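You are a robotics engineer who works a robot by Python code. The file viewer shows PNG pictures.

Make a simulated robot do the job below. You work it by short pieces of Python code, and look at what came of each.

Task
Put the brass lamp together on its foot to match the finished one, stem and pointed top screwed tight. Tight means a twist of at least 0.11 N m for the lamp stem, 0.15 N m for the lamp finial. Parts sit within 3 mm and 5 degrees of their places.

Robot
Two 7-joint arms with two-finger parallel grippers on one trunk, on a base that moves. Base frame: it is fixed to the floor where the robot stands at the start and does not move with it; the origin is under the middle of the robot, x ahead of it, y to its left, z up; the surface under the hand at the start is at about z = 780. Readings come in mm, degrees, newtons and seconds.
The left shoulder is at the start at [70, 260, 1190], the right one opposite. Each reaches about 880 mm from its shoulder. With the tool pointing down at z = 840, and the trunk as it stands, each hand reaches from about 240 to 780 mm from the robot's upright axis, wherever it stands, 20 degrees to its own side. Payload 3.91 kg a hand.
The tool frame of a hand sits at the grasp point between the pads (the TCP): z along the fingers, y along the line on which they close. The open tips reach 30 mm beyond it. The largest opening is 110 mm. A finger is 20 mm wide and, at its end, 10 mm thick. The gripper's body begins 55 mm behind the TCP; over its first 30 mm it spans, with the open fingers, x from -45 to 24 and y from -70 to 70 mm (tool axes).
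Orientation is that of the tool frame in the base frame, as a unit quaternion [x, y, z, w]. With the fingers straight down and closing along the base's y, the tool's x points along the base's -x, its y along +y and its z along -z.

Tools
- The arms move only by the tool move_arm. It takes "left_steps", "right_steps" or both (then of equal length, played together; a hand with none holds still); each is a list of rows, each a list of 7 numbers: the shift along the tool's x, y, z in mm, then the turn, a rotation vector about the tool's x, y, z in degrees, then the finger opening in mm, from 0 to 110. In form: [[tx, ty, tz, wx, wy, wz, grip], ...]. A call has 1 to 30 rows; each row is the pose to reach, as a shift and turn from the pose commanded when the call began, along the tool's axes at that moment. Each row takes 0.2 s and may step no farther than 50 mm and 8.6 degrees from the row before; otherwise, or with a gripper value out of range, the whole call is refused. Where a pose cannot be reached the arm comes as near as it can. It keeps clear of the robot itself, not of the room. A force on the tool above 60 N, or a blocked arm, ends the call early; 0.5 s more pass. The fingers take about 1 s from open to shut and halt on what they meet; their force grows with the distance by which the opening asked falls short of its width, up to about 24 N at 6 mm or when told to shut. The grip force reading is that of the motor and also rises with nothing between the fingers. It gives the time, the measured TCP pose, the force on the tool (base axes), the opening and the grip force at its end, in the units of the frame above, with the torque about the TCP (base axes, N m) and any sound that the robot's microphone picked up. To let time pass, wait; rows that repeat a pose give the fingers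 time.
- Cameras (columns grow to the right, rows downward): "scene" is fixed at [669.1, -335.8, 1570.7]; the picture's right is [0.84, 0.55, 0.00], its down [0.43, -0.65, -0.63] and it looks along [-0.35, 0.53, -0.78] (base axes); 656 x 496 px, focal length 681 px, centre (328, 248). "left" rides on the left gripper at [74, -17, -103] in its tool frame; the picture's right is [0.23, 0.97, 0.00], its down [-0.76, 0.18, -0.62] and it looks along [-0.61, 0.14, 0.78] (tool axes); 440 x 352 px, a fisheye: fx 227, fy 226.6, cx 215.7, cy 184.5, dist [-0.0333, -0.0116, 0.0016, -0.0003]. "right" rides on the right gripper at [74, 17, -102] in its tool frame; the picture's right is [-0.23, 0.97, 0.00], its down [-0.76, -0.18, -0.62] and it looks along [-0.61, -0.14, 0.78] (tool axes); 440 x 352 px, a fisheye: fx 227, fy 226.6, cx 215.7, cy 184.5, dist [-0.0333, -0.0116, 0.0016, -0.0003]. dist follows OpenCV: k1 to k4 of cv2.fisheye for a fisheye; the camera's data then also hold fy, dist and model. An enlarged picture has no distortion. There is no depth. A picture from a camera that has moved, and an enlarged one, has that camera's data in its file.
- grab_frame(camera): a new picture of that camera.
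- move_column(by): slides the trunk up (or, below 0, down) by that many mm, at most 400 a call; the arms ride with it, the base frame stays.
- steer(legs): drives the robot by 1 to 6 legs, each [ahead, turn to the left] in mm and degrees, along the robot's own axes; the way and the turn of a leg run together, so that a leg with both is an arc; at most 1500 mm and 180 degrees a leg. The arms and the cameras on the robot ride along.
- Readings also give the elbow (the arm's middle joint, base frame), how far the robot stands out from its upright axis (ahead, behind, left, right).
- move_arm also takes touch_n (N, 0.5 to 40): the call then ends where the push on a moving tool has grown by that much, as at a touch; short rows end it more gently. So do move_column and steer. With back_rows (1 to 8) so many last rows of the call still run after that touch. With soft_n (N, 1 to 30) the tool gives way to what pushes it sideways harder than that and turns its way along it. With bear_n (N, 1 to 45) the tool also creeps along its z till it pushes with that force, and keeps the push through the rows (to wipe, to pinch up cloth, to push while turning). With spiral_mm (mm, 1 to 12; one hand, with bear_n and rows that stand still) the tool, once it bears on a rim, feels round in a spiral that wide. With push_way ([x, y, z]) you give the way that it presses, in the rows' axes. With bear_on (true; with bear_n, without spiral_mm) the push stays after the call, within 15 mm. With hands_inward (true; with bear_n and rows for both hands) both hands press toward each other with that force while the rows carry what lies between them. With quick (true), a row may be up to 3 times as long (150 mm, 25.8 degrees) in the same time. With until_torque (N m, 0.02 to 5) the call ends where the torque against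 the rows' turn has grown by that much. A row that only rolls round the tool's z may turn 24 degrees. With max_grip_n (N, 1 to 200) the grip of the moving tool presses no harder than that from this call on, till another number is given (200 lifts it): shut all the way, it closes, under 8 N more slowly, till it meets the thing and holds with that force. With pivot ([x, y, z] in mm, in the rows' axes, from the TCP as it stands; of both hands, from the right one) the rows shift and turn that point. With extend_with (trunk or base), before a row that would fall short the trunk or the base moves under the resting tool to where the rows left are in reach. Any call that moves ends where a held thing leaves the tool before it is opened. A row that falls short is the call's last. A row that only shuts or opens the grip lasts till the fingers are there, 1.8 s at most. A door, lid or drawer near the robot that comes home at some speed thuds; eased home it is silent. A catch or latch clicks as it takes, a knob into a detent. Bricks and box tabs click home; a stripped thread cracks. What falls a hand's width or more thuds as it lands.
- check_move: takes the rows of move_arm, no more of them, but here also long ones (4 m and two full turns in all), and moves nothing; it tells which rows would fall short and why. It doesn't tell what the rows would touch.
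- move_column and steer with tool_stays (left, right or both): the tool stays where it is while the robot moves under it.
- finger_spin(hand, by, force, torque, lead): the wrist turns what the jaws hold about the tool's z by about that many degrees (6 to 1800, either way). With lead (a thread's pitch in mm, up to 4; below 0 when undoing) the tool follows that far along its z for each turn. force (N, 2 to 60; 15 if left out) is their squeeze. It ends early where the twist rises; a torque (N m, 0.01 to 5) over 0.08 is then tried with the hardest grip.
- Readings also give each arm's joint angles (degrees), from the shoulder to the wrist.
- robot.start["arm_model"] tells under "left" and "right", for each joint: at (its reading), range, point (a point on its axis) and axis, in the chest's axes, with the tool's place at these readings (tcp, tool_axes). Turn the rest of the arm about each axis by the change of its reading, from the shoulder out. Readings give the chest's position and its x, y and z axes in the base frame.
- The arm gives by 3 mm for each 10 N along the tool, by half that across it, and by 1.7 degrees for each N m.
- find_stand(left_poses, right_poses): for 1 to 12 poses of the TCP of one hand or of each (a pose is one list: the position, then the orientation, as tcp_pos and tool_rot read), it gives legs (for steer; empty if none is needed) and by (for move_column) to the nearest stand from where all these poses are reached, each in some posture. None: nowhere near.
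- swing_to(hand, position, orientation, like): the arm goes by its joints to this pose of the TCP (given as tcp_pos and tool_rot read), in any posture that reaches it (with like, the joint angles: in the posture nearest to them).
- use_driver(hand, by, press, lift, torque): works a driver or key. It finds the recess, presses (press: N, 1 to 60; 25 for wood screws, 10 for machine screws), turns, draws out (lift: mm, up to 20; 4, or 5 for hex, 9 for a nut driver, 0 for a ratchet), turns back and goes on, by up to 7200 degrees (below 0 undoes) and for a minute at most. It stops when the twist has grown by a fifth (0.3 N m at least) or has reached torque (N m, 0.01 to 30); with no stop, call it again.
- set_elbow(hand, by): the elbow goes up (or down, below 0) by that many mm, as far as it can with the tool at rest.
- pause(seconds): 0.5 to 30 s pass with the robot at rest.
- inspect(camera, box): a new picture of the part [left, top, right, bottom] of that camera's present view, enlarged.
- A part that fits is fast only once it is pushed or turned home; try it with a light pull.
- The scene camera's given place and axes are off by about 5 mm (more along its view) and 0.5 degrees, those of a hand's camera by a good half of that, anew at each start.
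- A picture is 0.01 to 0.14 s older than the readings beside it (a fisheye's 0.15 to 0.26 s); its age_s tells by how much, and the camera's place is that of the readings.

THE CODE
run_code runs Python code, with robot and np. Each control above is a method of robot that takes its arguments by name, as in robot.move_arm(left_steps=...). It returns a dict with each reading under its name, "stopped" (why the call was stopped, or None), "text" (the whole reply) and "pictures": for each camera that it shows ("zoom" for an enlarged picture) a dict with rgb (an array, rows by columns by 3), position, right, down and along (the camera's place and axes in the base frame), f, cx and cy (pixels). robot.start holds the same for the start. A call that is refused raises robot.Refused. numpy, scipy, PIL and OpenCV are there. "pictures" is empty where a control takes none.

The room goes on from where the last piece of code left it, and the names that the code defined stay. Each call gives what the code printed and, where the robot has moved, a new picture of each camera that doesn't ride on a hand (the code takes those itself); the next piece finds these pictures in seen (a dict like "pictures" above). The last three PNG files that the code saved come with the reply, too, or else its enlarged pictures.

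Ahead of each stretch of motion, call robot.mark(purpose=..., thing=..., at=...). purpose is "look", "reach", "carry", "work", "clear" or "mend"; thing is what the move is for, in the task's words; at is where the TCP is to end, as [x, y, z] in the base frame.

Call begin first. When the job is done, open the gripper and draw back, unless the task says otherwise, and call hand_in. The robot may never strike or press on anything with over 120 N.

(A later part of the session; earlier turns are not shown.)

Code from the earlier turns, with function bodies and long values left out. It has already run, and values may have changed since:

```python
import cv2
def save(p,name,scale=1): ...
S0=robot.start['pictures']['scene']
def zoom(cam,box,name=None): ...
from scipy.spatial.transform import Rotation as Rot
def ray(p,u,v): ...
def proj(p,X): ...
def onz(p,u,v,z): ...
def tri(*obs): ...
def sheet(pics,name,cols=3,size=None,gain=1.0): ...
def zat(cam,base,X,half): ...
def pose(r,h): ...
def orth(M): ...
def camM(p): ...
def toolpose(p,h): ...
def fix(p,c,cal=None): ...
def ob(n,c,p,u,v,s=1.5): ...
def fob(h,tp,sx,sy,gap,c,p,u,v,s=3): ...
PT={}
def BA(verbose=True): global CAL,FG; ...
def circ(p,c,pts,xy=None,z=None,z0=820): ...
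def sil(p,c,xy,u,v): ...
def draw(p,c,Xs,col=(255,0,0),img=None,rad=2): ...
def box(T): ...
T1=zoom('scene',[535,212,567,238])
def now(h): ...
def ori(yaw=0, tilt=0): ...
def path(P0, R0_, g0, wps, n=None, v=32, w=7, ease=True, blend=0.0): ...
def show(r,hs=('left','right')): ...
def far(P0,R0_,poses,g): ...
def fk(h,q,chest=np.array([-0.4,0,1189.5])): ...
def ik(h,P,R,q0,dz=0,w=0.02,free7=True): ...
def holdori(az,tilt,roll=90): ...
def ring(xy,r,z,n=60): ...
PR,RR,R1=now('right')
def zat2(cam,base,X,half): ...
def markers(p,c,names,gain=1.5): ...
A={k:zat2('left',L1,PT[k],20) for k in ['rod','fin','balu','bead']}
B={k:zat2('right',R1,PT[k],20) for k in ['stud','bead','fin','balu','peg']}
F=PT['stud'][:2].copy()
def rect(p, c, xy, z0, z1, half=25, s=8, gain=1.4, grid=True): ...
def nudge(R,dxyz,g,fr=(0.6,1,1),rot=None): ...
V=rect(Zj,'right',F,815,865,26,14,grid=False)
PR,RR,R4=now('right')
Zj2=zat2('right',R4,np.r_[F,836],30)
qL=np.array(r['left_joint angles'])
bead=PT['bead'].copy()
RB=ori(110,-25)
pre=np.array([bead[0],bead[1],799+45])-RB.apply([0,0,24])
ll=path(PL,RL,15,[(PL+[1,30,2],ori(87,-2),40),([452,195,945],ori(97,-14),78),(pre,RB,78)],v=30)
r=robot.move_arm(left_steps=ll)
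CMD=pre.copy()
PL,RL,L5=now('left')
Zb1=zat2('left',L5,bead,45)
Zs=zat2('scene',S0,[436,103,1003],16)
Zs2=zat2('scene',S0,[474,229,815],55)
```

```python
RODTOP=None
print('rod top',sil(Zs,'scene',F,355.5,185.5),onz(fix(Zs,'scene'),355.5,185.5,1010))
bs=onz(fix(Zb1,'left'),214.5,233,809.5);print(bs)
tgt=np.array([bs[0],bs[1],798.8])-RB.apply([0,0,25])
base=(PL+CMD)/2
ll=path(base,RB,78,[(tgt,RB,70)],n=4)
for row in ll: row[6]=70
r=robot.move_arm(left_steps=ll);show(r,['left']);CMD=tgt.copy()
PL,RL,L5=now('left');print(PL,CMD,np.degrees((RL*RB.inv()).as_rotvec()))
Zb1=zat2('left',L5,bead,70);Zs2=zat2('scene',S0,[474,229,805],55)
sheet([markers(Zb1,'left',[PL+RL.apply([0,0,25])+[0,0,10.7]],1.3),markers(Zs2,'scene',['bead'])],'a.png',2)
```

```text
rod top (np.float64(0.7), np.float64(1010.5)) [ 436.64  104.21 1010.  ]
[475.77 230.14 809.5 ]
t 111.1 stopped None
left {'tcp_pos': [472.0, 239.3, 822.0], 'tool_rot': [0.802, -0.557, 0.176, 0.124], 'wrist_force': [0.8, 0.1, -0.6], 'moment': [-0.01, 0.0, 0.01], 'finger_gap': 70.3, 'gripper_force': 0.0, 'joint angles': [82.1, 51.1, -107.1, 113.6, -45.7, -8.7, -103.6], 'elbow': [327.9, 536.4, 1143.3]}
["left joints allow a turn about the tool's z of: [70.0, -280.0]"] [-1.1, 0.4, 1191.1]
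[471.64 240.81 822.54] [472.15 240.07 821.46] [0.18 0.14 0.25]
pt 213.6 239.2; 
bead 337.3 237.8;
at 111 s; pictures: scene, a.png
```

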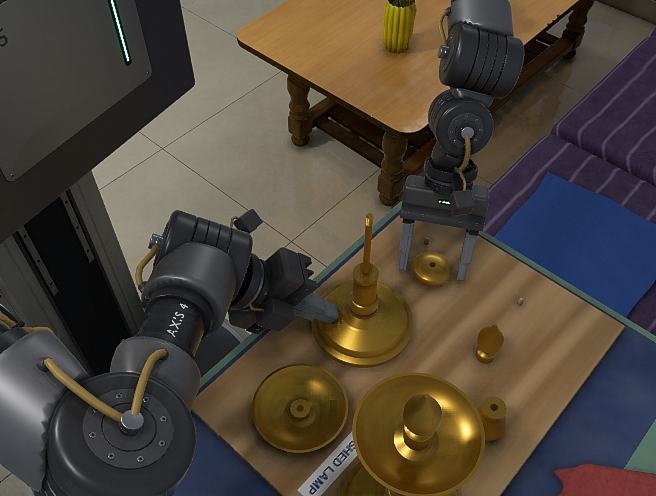

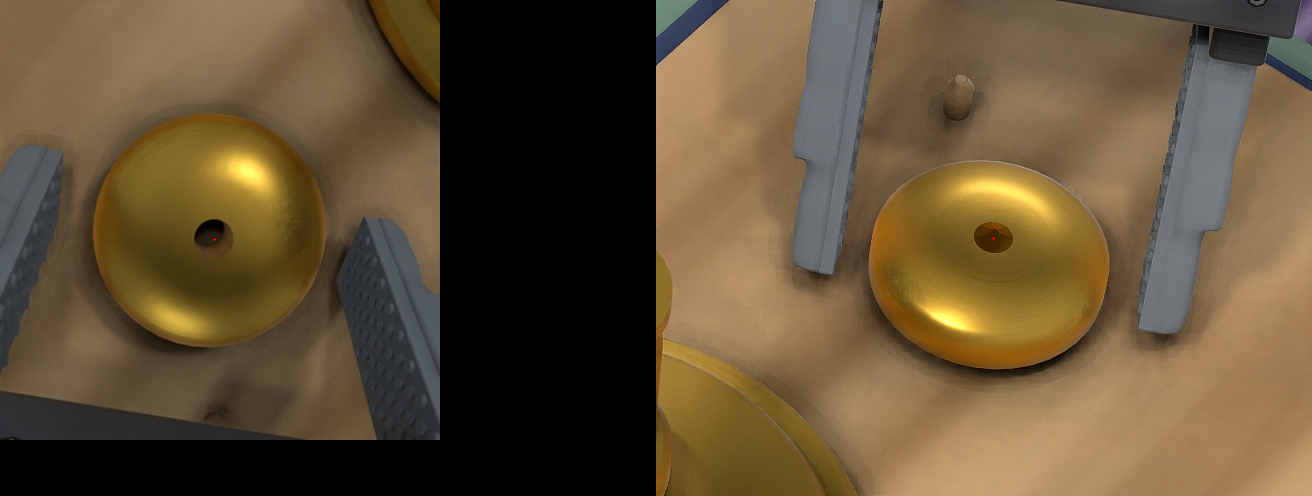

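```python
r=robot.move_arm(left_steps=nudge(RB,[0,0,-0.6],0,(1,1,1)));show(r,['left'])
PL,RL,L6=now('left');print(PL)
Zb2=zat2('left',L6,bead,55);Zs3=zat2('scene',S0,[474,229,805],55)
ok=r['left_finger_gap']>50 and r['left_gripper_force']>15
if ok:
    RT=np.array([436.5,104.0,1010.2])
    off=RB.apply([0,0,25])
    robot.mark(purpose='carry',thing='flat bead of the lamp',at=[float(x) for x in np.array([RT[0],RT[1],914])-off])
    c0=CMD+[0,0,-0.6]
    tgt=np.array([RT[0],RT[1],1030])-off
    ll=path(c0,RB,0,[(c0+[0,0,35],RB,0),(np.array([467,200,985])-off,RB,0),(np.array([448,140,1033])-off,RB,0),(tgt,RB,0)],v=30)
    ll.append(ll[-1])
    print(len(ll),robot.check_move(left_steps=ll)['text'])
    r=robot.move_arm(left_steps=ll);show(r,['left']);CMD=tgt.copy()
    PL,RL,L7=now('left');print(PL,CMD,np.degrees((RL*RB.inv()).as_rotvec()))
    Zb3=zat2('left',L7,PL+off,55);Zb4=zat2('left',L7,PL+off,18);Zs4=zat2('scene',S0,[436,104,1010],50)
    sheet([markers(Zb2,'left',[],1.3),markers(Zb3,'left',[RT],1.3),markers(Zb4,'left',[RT],2),markers(Zs3,'scene',[]),markers(Zs4,'scene',[RT])],'a.png',3)
```

```text
t 112.2 stopped None
left {'tcp_pos': [471.0, 239.3, 821.2], 'tool_rot': [0.801, -0.558, 0.176, 0.123], 'wrist_force': [-1.9, 1.0, 1.5], 'mean force': [-2.2, 0.82, 1.39], 'moment': [0.01, -0.02, 0.0], 'finger_gap': 55.0, 'gripper_force': 23.5, 'joint angles': [82.0, 51.1, -107.0, 113.7, -45.6, -8.9, -103.6], 'elbow': [326.9, 535.9, 1145.4]}
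["left joints allow a turn about the tool's z of: [70.0, -280.0]"] [-1.5, 0.3, 1191.1]
[470.93 239.72 821.81]
15 every row is in reach
t 115.4 stopped None
left {'tcp_pos': [431.4, 112.6, 1051.7], 'tool_rot': [0.801, -0.558, 0.176, 0.123], 'wrist_force': [-0.1, -0.8, -2.8], 'moment': [0.01, 0.02, 0.02], 'finger_gap': 55.0, 'gripper_force': 23.8, 'joint angles': [110.3, 35.2, -93.8, 131.6, -62.9, 5.4, -58.5], 'elbow': [376.5, 452.3, 1306.3]}
["left joints allow a turn about the tool's z of: [110.0, -230.0]"] [-2.1, 1.9, 1191.4]
[ 431.01  114.26 1052.03] [ 432.89  113.93 1052.66] [0.26 0.05 0.32]

pt 204.8 214.7; 
pt 191.1 192.1; 

pt 331.4 251.6;
at 115 s; pictures: scene, a.png
```

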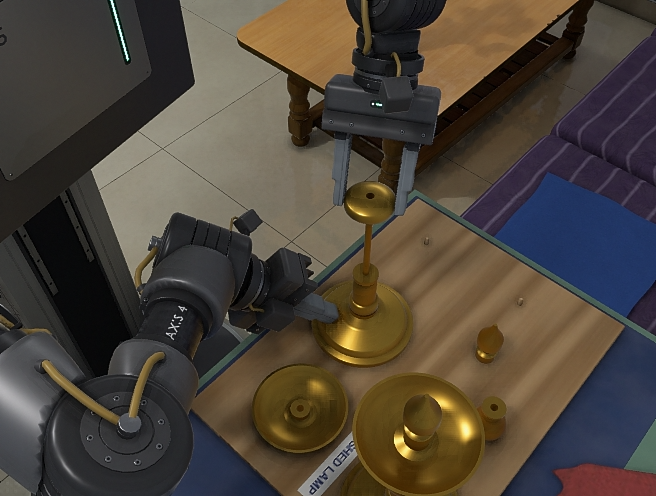

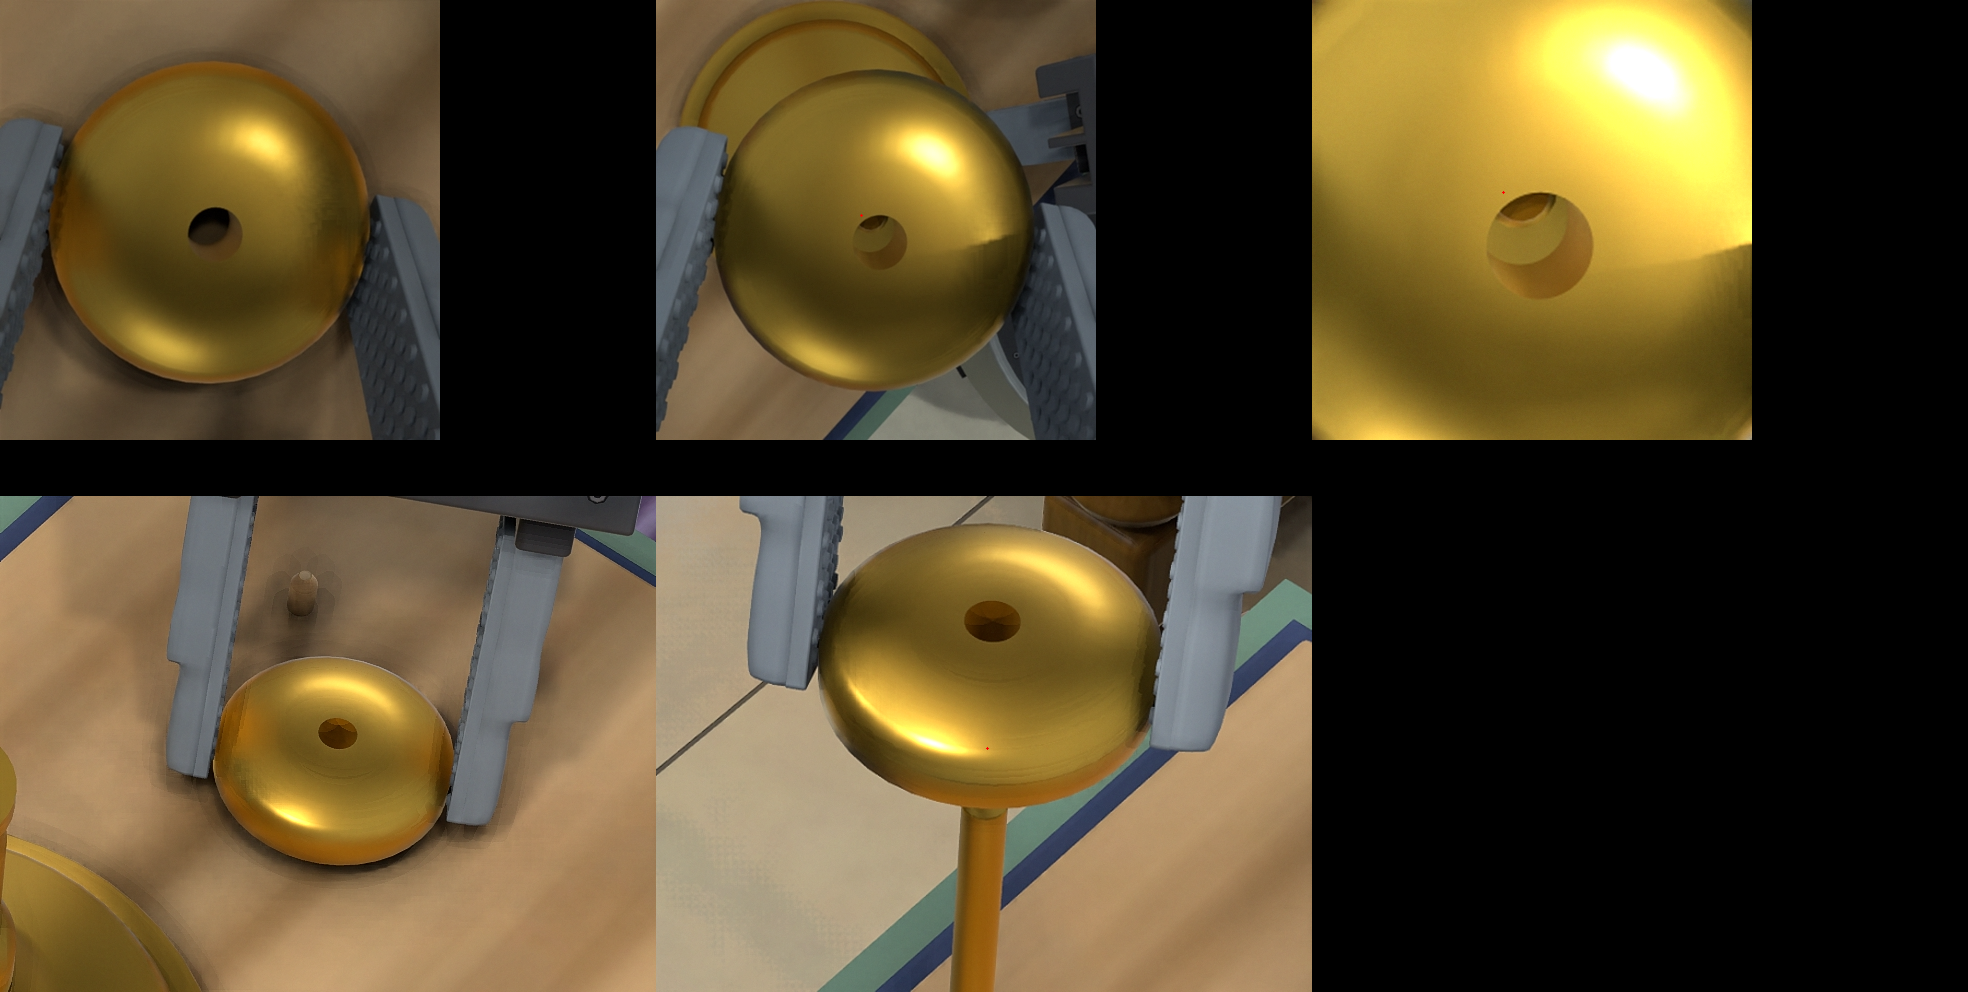

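```python
def up(p,box,k,gain=1.0):
    l,t,rr_,b=box;q=dict(p)
    q['rgb']=cv2.resize(np.clip(p['rgb'][t:b,l:rr_]*float(gain),0,255).astype(np.uint8),None,fx=k,fy=k,interpolation=cv2.INTER_CUBIC)
    q['f']=p['f']*k;q['cx']=(p['cx']-l+.5)*k-.5;q['cy']=(p['cy']-t+.5)*k-.5;return q
U=up(Zb4,(140,150,300,310),5,2.2)
im=U['rgb'].copy()
hb=onz(fix(Zb4,'left'),228,245.5,PL[2]-off[2]*-1+10.7);print('hole top',hb)
im=draw(U,'left',ring(hb,4.56,hb[2]),img=im,rad=1,col=(255,0,0));im=draw(U,'left',ring(hb,4.56,hb[2]-21.4),img=im,rad=1,col=(0,255,0))
im=draw(U,'left',ring(RT,2.9,RT[2]),img=im,rad=1,col=(0,0,255));im=draw(U,'left',ring(RT,3.9,RT[2]-2.5),img=im,rad=1,col=(0,255,255))
sheet([{'rgb':im},U],'a.png',2)
V1=rect(Zs4,'scene',RT[:2],960,1070,32,8)
Zr=zoom('right',[360,100,440,200]);sheet([V1,Zr],'b.png',2)
```

```text
hole top [ 434.78  104.6  1040.07]
scene right of view = [0.88 0.47] centre px 256 top z 1070
at 115 s; pictures: a.png, b.png
```

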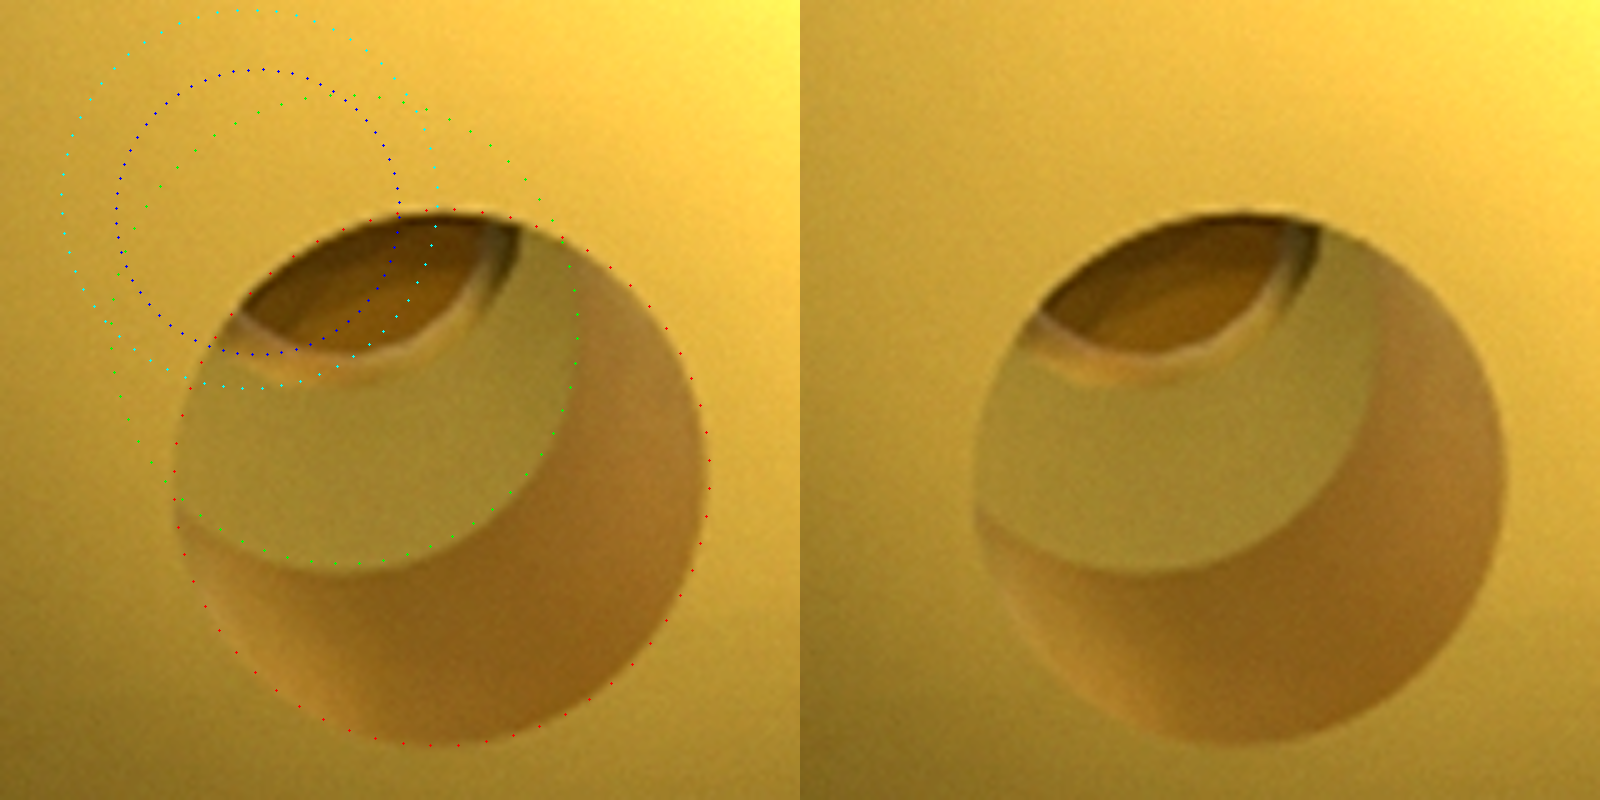

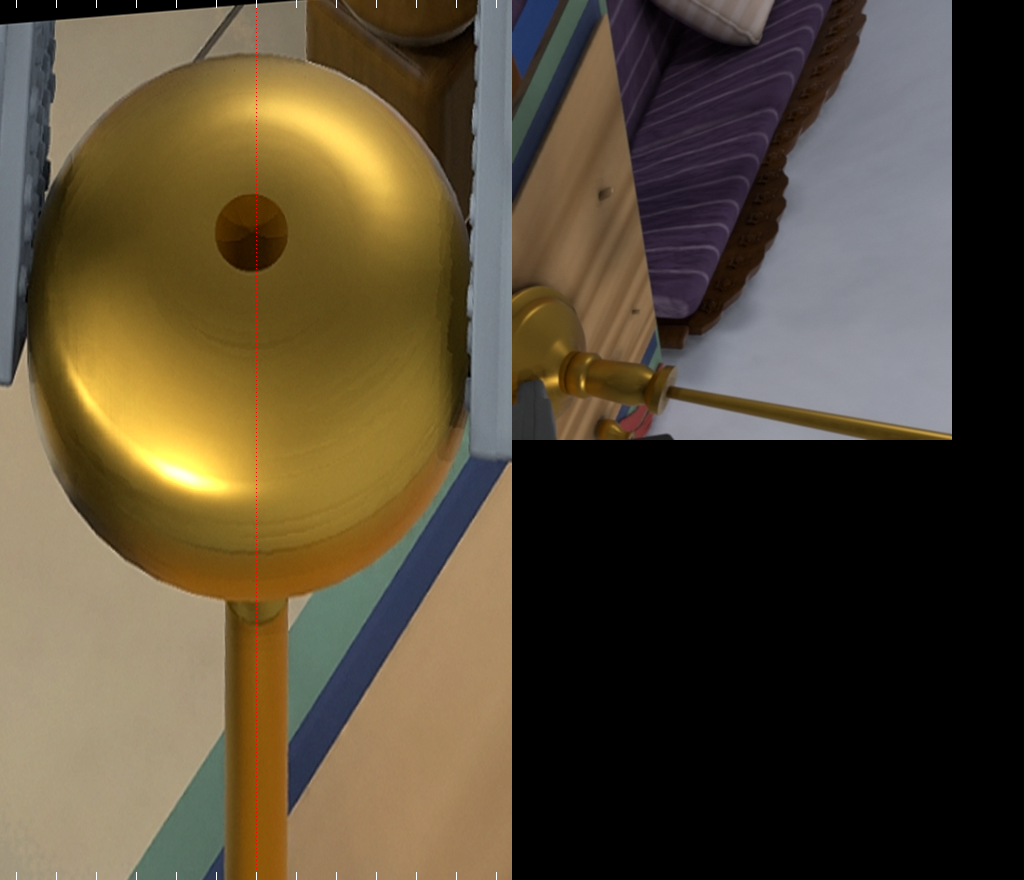

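```python
c,e=circ(U,'left',[(245,312),(300,348),(350,354),(400,343),(450,310),(485,255),(488,225)],z=1010.0);print(c,e)
print('hole - rod',hb[:2]-c[:2], 'along scene right',np.dot(hb[:2]-c[:2],[.88,.47]))
```

```text
[ 434.93  103.01 1010.      2.94] 0.04
hole - rod [-0.15  1.6 ] along scene right 0.6170467310627935
at 115 s; pictures: none, as the robot has not moved
```

```python
PL,RL,L7=now('left');print(PL,CMD)
Zb4=zat2('left',L7,PL+off,18);Zs4=zat2('scene',S0,[436,104,1015],45)
U=up(Zb4,(140,150,300,310),5,2.2)
V1=rect(Zs4,'scene',RT[:2],960,1060,32,8)
sheet([U,V1],'a.png',2)
```

```text
[ 431.01  114.26 1052.03] [ 432.89  113.93 1052.66]
scene right of view = [0.88 0.47] centre px 256 top z 1060
at 115 s; pictures: a.png
```

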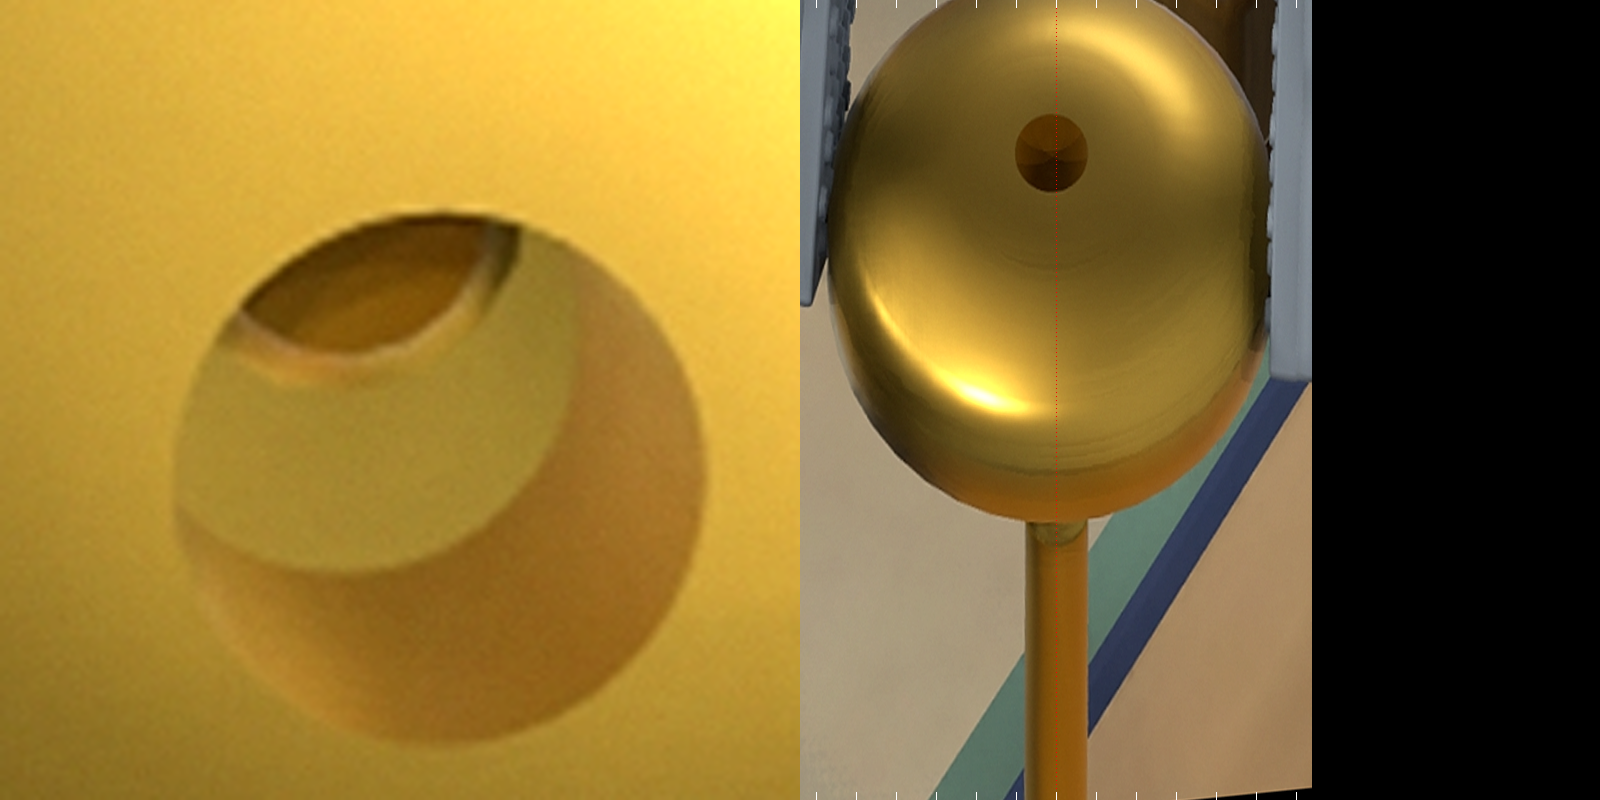

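```python
r=robot.move_arm(left_steps=nudge(RB,[0,0,-5],0,(0.6,1,1)));show(r,['left']);CMD=CMD+[0,0,-5]
PL,RL,L7=now('left');print(PL,CMD)
Zb4=zat2('left',L7,PL+off,18);Zs4=zat2('scene',S0,[436,104,1015],45)
U=up(Zb4,(140,150,300,310),5,2.2)
V1=rect(Zs4,'scene',RT[:2],960,1060,32,8)
sheet([U,V1],'a.png',2)
```

```text
t 116.2 stopped None
left {'tcp_pos': [431.9, 113.4, 1047.4], 'tool_rot': [0.802, -0.558, 0.176, 0.123], 'wrist_force': [-0.1, -0.4, -3.3], 'moment': [0.04, 0.03, 0.01], 'finger_gap': 55.0, 'gripper_force': 23.6, 'joint angles': [109.6, 35.2, -94.1, 131.6, -62.8, 4.7, -58.9], 'elbow': [378.7, 450.9, 1300.1]}
["left joints allow a turn about the tool's z of: [110.0, -230.0]"] [-2.1, 2.0, 1191.4]
[ 432.3   114.45 1047.66] [ 432.89  113.93 1047.66]
scene right of view = [0.88 0.47] centre px 256 top z 1060
at 116 s; pictures: scene, a.png
```

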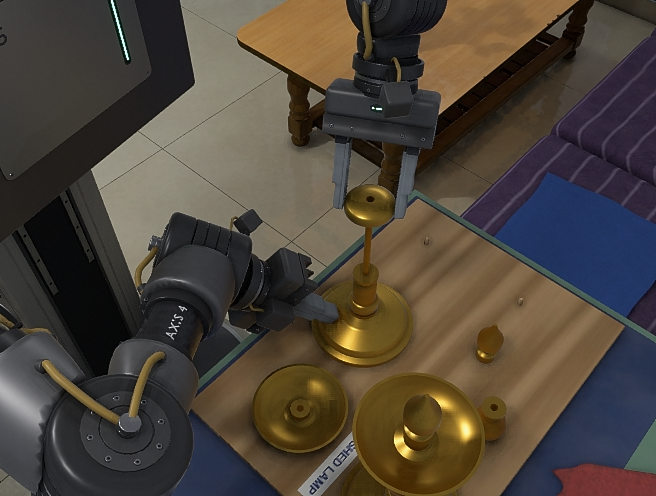

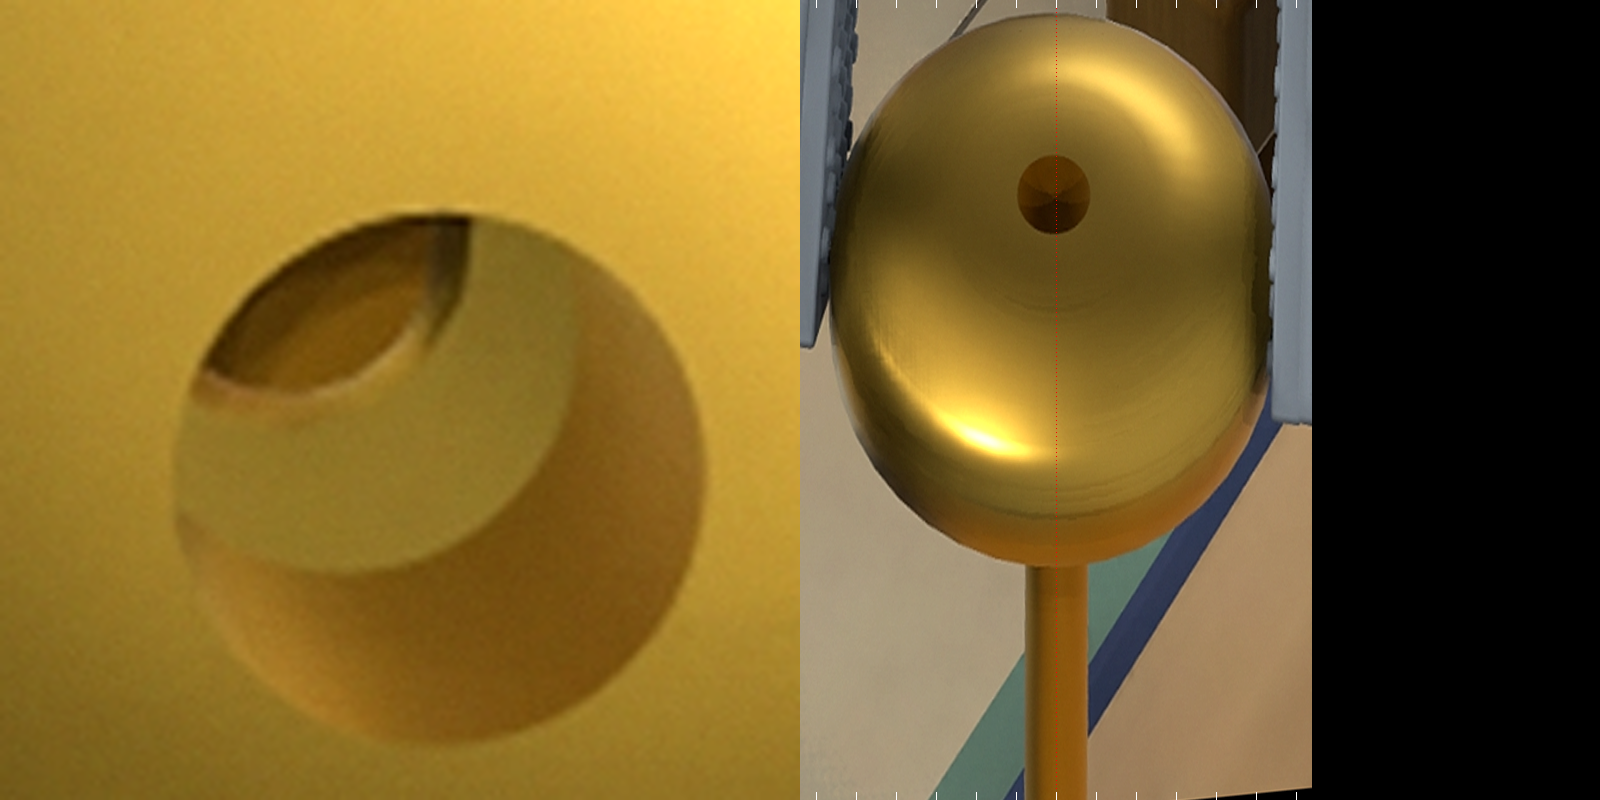

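```python
zt=PL[2]+off[2]+10.7
ct,e=circ(U,'left',[(174,480),(441,211),(706,475),(440,745),(253,290),(630,665)],z=zt);print('top',ct,e)
cb,e=circ(U,'left',[(180,514),(250,556),(340,574),(450,553),(530,490),(572,400),(577,300)],z=zt-21.4);print('bottom',cb,e)
c,e=circ(U,'left',[(205,372),(240,389),(290,396),(340,383),(395,345),(422,300),(430,240)],z=1010.0);print('rod',c,e)
print(ct[:2]-c[:2],cb[:2]-c[:2],np.dot(ct[:2]-c[:2],[.88,.47]))
```

```text
top [ 436.06  104.82 1035.7     4.54] 0.02
bottom [ 435.89  104.99 1014.3     4.61] 0.06
rod [ 437.35  104.33 1010.      2.92] 0.03
[-1.29  0.5 ] [-1.45  0.66] -0.8998170241196198
at 116 s; pictures: none, as the robot has not moved
```

```python
def slide(R,lat,dzs,g):
    return [[float(x) for x in np.r_[R.inv().apply([lat[0],lat[1],-dz]),0,0,0,g]] for dz in dzs]
dzs=[0.5,1.5,3,5,7,10,14]+list(np.arange(19,105,6.))+[106,108,110,112,114]
print(len(dzs))
r=robot.move_arm(left_steps=slide(RB,[1.0,-0.6],dzs,0),touch_n=4);show(r,['left'])
PL,RL,L8=now('left');PR,RR,R8=now('right');print(PL,PL+off)
Zs4=zat2('scene',S0,PL+off,50);Zr=zat2('right',R8,PL+off,45)
sheet([rect(Zs4,'scene',RT[:2],PL[2]-70,PL[2]+20,40,6),rect(Zr,'right',RT[:2],PL[2]-70,PL[2]+20,40,6),zat2('left',L8,PL+off,60)],'a.png',3)
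```

```text
27
t 118.7 stopped stopped in row 10 (left hand): the force on the tool changed by as much as was asked; the commanded pose now lies on the row's line, as far along as the tool got
left {'tcp_pos': [432.3, 112.7, 1027.3], 'tool_rot': [0.802, -0.557, 0.177, 0.121], 'wrist_force': [-0.5, 2.0, -0.7], 'moment': [0.06, 0.03, 0.02], 'finger_gap': 55.0, 'gripper_force': 23.9, 'joint angles': [107.6, 34.7, -95.6, 131.7, -61.9, 1.6, -59.6], 'elbow': [383.9, 453.5, 1287.7]}
["left joints allow a turn about the tool's z of: [110.0, -230.0]", "stopped in row 10 (left hand): the force on the tool changed by as much as was asked; the commanded pose now lies on the row's line, as far along as the tool got"] [-1.0, -1.2, 1191.4]
[ 432.86  113.16 1027.14] [ 436.48  103.24 1004.49]
scene right of view = [0.88 0.47] centre px 240 top z 1047.1444392610865
right right of view = [ 0.19 -0.98] centre px 240 top z 1047.1444392610865
at 119 s; pictures: scene, a.png
```

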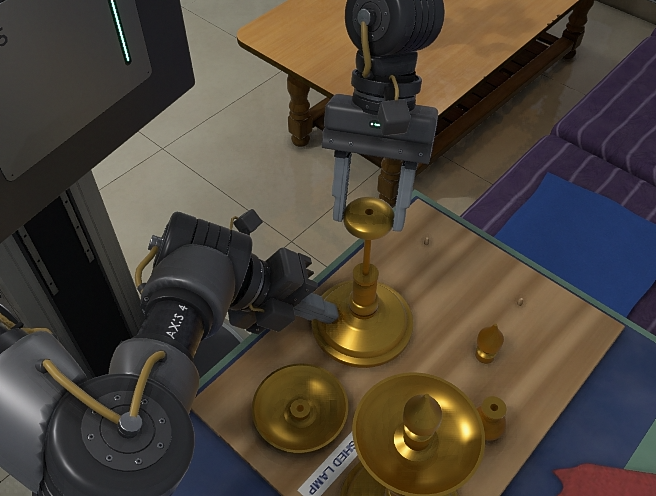

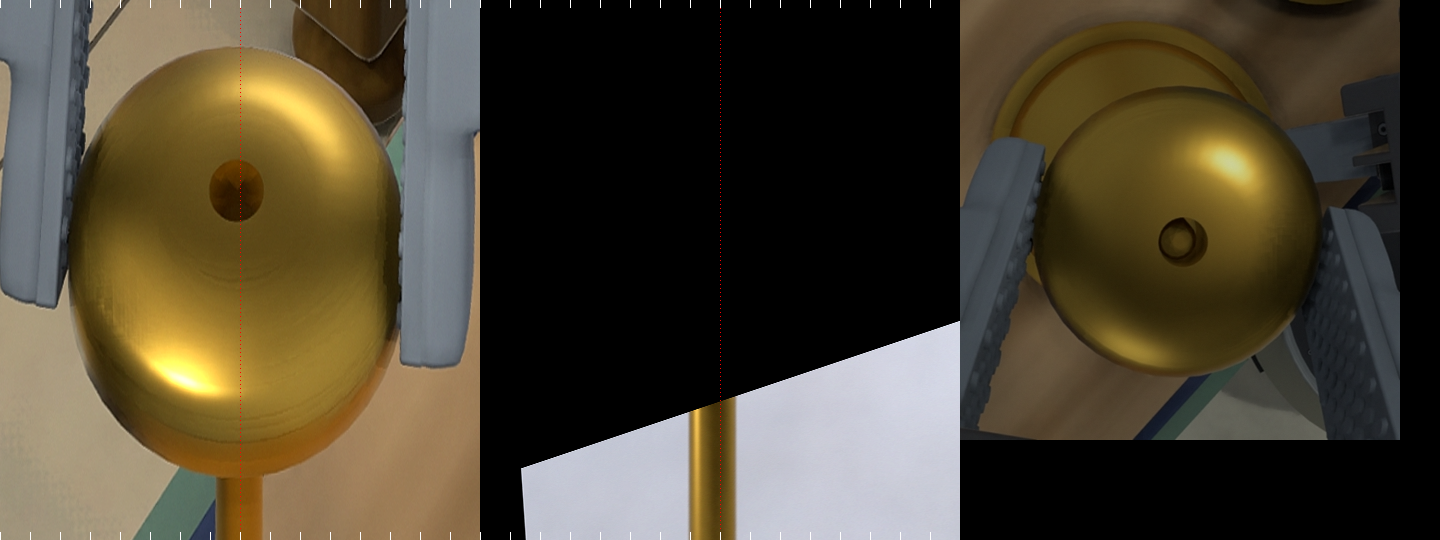

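```python
dzs=[1,4,8]+list(np.arange(13,84,5.))+[85.5,87.5,89.5,91.5,93.5]
r=robot.move_arm(left_steps=slide(RB,[0.3,0.7],dzs,0),touch_n=7);show(r,['left'])
PL,RL,L8=now('left');PR,RR,R8=now('right');print(PL,PL+off)
Zs4=zat2('scene',S0,PL+off,50);Zr=zat2('right',R8,PL+off,45)
sheet([rect(Zs4,'scene',RT[:2],PL[2]-70,PL[2]+20,40,6),rect(Zr,'right',RT[:2],PL[2]-70,PL[2]+20,40,6),zat2('left',L8,PL+off,60)],'a.png',3)
```

```text
t 119.9 stopped stopped in row 3 (left hand): the force on the tool changed by as much as was asked; the commanded pose now lies on the row's line, as far along as the tool got
left {'tcp_pos': [432.6, 112.6, 1028.3], 'tool_rot': [0.802, -0.558, 0.176, 0.121], 'wrist_force': [0.8, 1.4, -2.2], 'moment': [0.07, 0.0, -0.01], 'finger_gap': 55.2, 'gripper_force': 23.8, 'joint angles': [107.4, 34.8, -95.5, 131.6, -62.0, 1.6, -59.9], 'elbow': [386.8, 452.7, 1285.7]}
["left joints allow a turn about the tool's z of: [110.0, -230.0]", "stopped in row 3 (left hand): the force on the tool changed by as much as was asked; the commanded pose now lies on the row's line, as far along as the tool got"] [-0.9, -1.5, 1191.3]
[ 433.16  114.51 1026.83] [ 436.77  104.58 1004.17]
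scene right of view = [0.88 0.47] centre px 240 top z 1046.8319676035157
right right of view = [ 0.19 -0.98] centre px 240 top z 1046.8319676035157
at 120 s; pictures: scene, a.png
```

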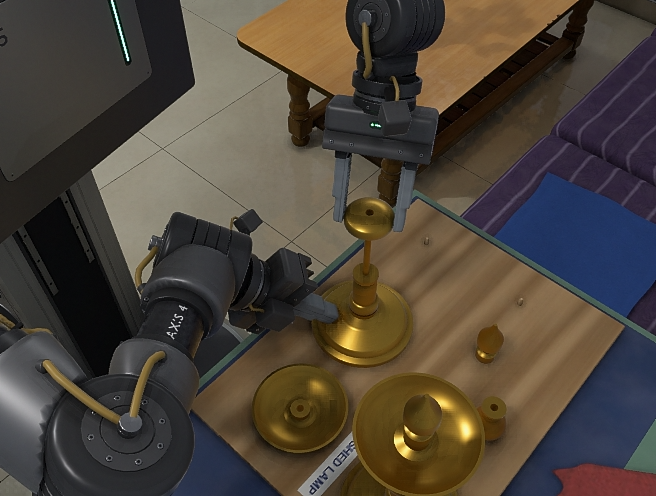

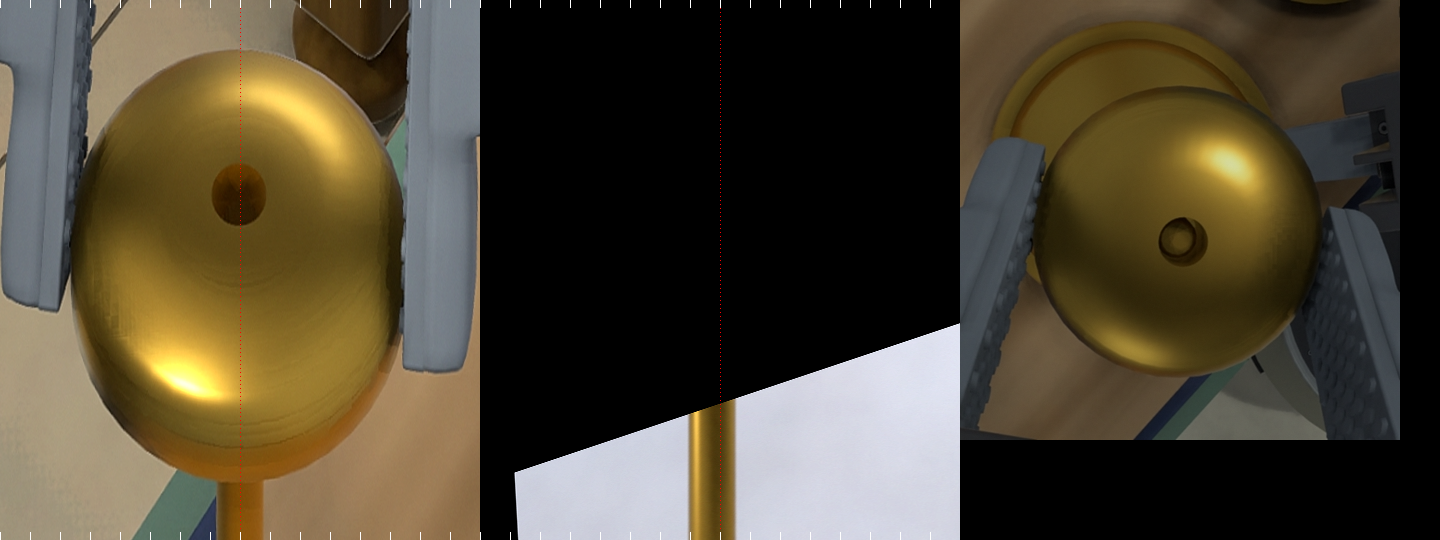

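```python
Zb4=zat2('left',L8,PL+off,18);U=up(Zb4,(140,150,300,310),5,2.4)
Zs5=zat2('scene',S0,PL+off+[0,0,10],14)
sheet([U,{'rgb':np.clip(Zs5['rgb']*2.2,0,255).astype(np.uint8)}],'a.png',2)
sheet([rect(T1,'scene',[601.5,249.8],930,970,8,20,grid=False),rect(B['rod'],'right',[601.5,249.8],930,970,8,20,grid=False),rect(A['rod'],'left',[601.5,249.8],930,970,8,20,grid=False)],'b.png',3)
```

```text
scene right of view = [0.99 0.12] centre px 160 top z 970
right right of view = [ 0.5  -0.87] centre px 160 top z 970
left right of view = [ 0.17 -0.98] centre px 160 top z 970
at 120 s; pictures: a.png, b.png
```

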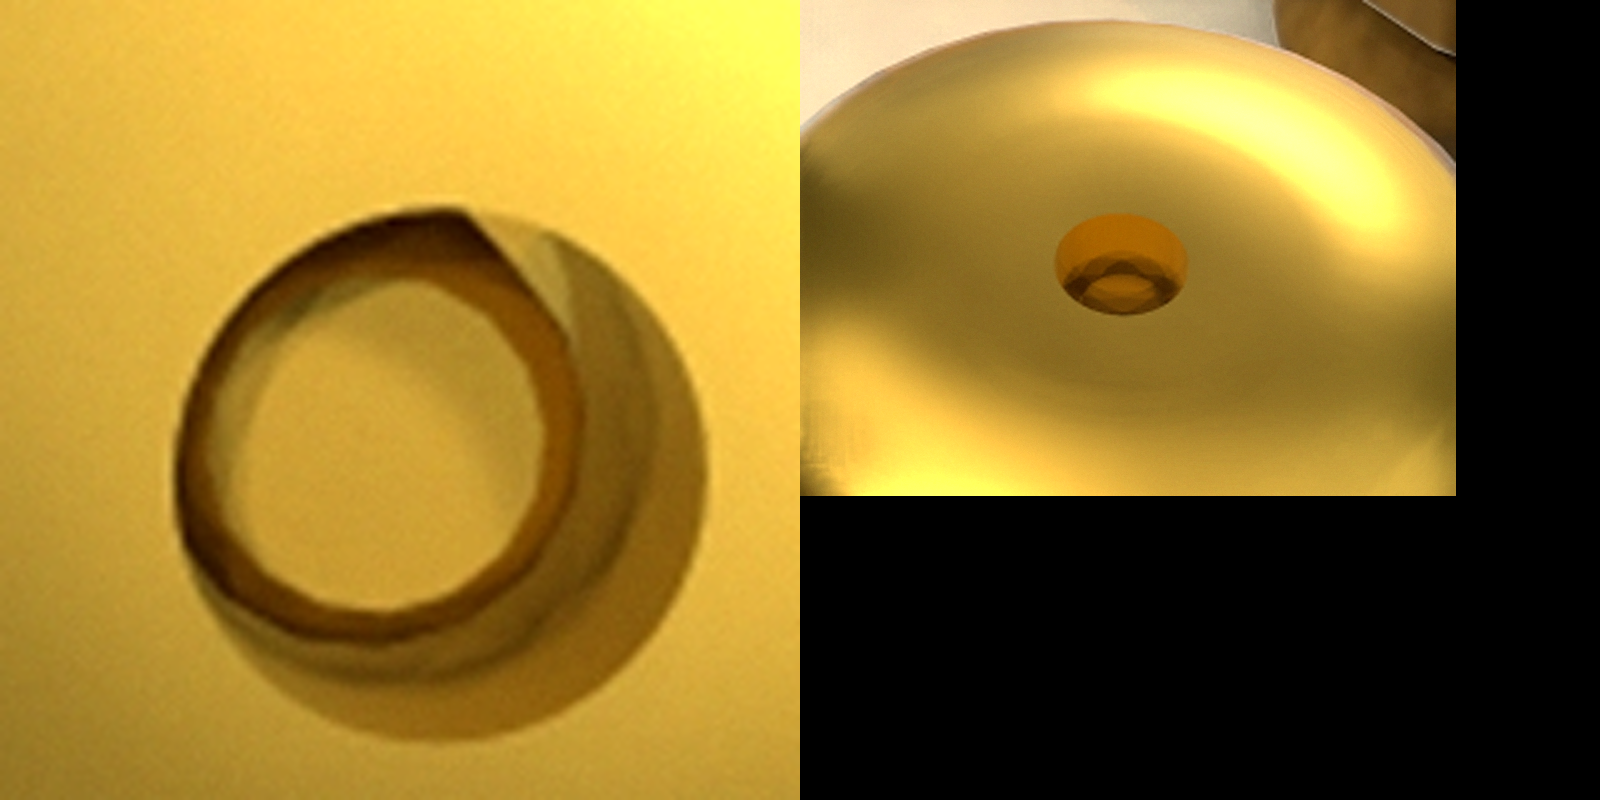

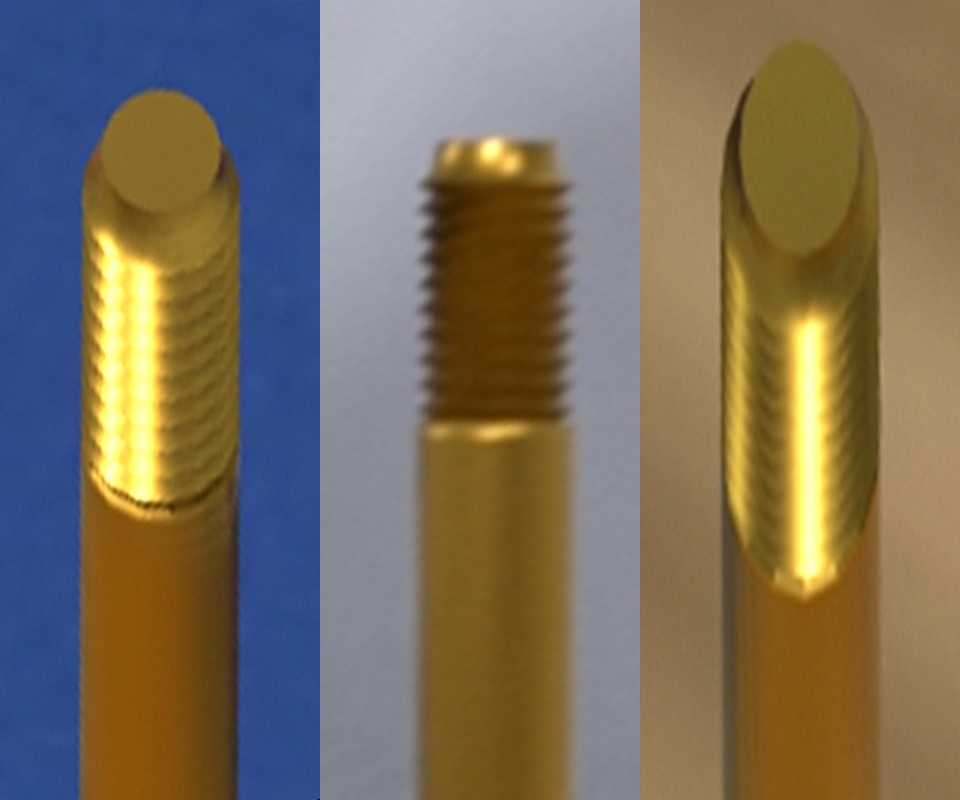

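```python
zt=PL[2]+off[2]+10.7
ct,e=circ(U,'left',[(174,480),(441,208),(708,475),(440,743),(253,287),(630,665)],z=zt);print('top',ct,e)
for zz in (1009,1010,1011):
    c,e=circ(U,'left',[(205,450),(240,345),(300,295),(400,279),(490,320),(545,430),(520,530),(450,590),(380,611),(280,585),(225,520)],z=zz);print('rod',c,e,ct[:2]-c[:2],np.dot(ct[:2]-c[:2],[.88,.47]))
```

```text
top [ 436.94  104.84 1014.87    4.56] 0.02
rod [ 437.39  105.37 1009.      2.97] 0.06 [-0.45 -0.53] -0.6492681243187911
rod [ 437.53  105.3  1010.      2.95] 0.06 [-0.59 -0.46] -0.7380413151422538
rod [ 437.67  105.23 1011.      2.93] 0.06 [-0.73 -0.39] -0.8268145059644215
at 120 s; pictures: none, as the robot has not moved
```

```python
dzs=[-0.3,0.3,1.5,3,6,10]+list(np.arange(15,84,5.))+[83.5,86,88,90,92,94]
r=robot.move_arm(left_steps=slide(RB,[0.45,0.6],dzs,0),touch_n=7);show(r,['left'])
PL,RL,L8=now('left');PR,RR,R8=now('right');print(PL,PL+off)
Zs4=zat2('scene',S0,PL+off,50);Zr=zat2('right',R8,PL+off,45)
sheet([rect(Zs4,'scene',RT[:2],PL[2]-70,PL[2]+20,40,6),rect(Zr,'right',RT[:2],PL[2]-70,PL[2]+20,40,6),zat2('left',L8,PL+off,60)],'a.png',3)
```

```text
t 125.5 stopped None
left {'tcp_pos': [432.0, 113.0, 936.6], 'tool_rot': [0.802, -0.557, 0.177, 0.123], 'wrist_force': [-0.4, 0.4, 1.8], 'moment': [-0.06, 0.0, 0.03], 'finger_gap': 55.2, 'gripper_force': 23.9, 'joint angles': [95.0, 34.6, -100.5, 129.6, -58.5, -11.8, -67.8], 'elbow': [397.3, 452.4, 1213.8]}
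["left joints allow a turn about the tool's z of: [100.0, -240.0]"] [-1.0, -1.6, 1191.8]
[432.08 113.92 936.58] [435.69 103.99 913.92]
scene right of view = [0.88 0.47] centre px 240 top z 956.581041064361
right right of view = [ 0.19 -0.98] centre px 240 top z 956.581041064361
at 126 s; pictures: scene, a.png
```

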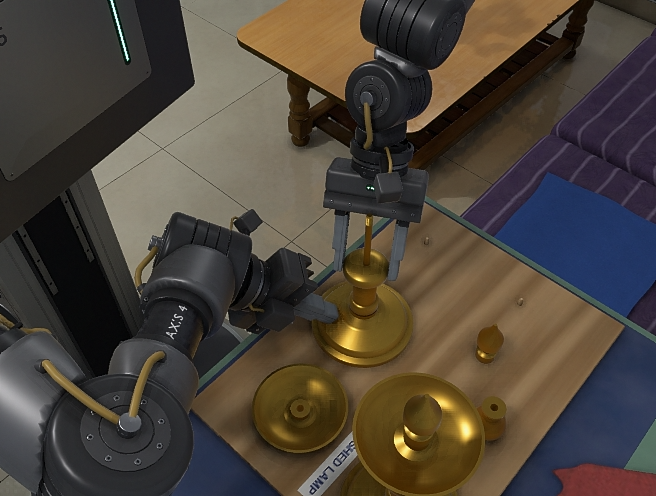

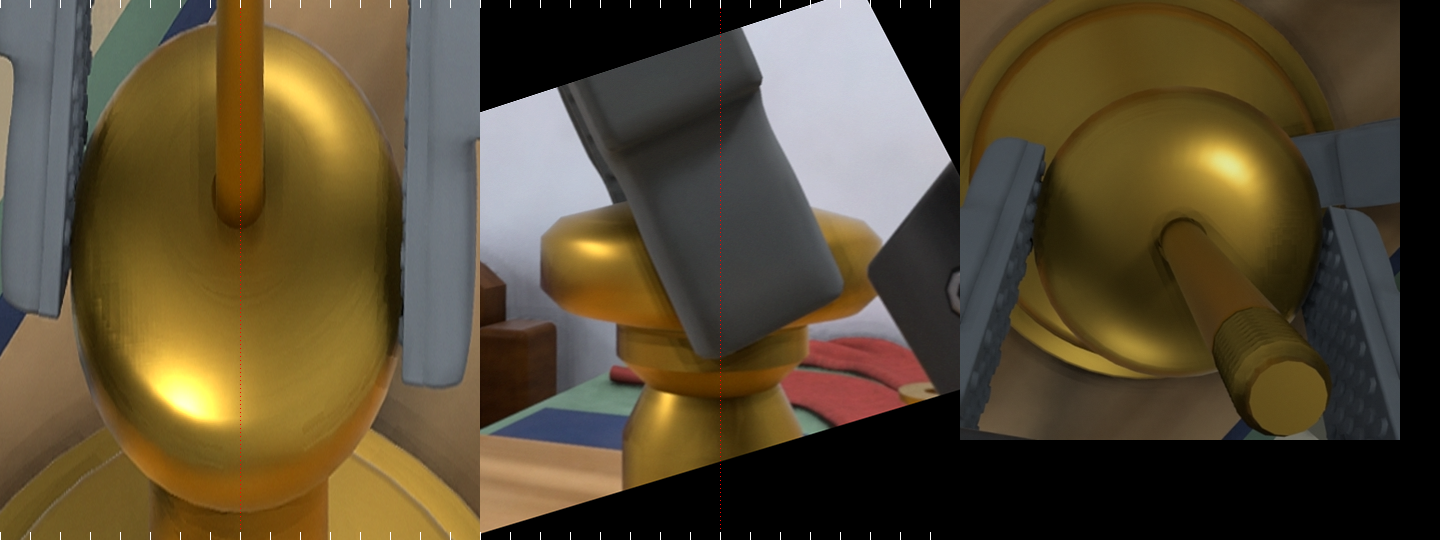

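```python
Zp1=zat2('right',R8,PT['balu']-[0,0,28],28);Zp2=zat2('right',R8,PT['fin']-[0,0,36],32)
sheet([rect(Zp1,'right',PT['balu'][:2],780,870,25,8),rect(Zp2,'right',PT['fin'][:2],780,870,25,8),rect(R1,'right',PT['balu'][:2],780,870,25,8),rect(R1,'right',PT['fin'][:2],780,870,25,8)],'a.png',4)
qL=np.array(r['left_joint angles'])
for yaw in (215,):
  for nm,C in (('pick',[638,58,828]),('pre',[638,58,890]),('over',[436,104,1060]),('seat',[436,104,964]),('fin',[595,149,840]),('finover',[436,104,1075])):
    print(yaw,nm,*ik('left',np.array(C,float),ori(yaw),qL))
```

```text
right right of view = [-0.05 -1.  ] centre px 200 top z 870
right right of view = [ 0.23 -0.97] centre px 200 top z 870
right right of view = [-0.04 -1.  ] centre px 200 top z 870
right right of view = [ 0.25 -0.97] centre px 200 top z 870
215 pick [  85.07   -8.71 -110.79   34.26  -74.33   13.56   -9.25] 0.05327147889175617 [ 436.76  174.09 1147.03]
215 pre [  90.92   -6.24 -105.79   40.39  -80.24   12.65   -7.41] 0.03816440011597553 [ 442.41  189.23 1187.25]
215 over [113.96  17.25 -93.75 116.74 -82.52  21.95  45.19] 0.015063412161787793 [ 408.77  342.68 1338.39]
215 seat [103.06  16.34 -99.26 117.74 -79.26   8.53  46.19] 0.015196590851168663 [ 432.6   337.11 1268.88]
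215 fin [ 85.34  13.77 -99.52  69.29 -78.47  -0.49   0.86] 0.011683746629287235 [ 442.56  320.39 1154.22]
215 finover [115.52  17.31 -92.86 116.03 -83.33  23.96  44.52] 0.014974357810351668 [ 404.34  343.04 1347.93]
at 126 s; pictures: a.png
```

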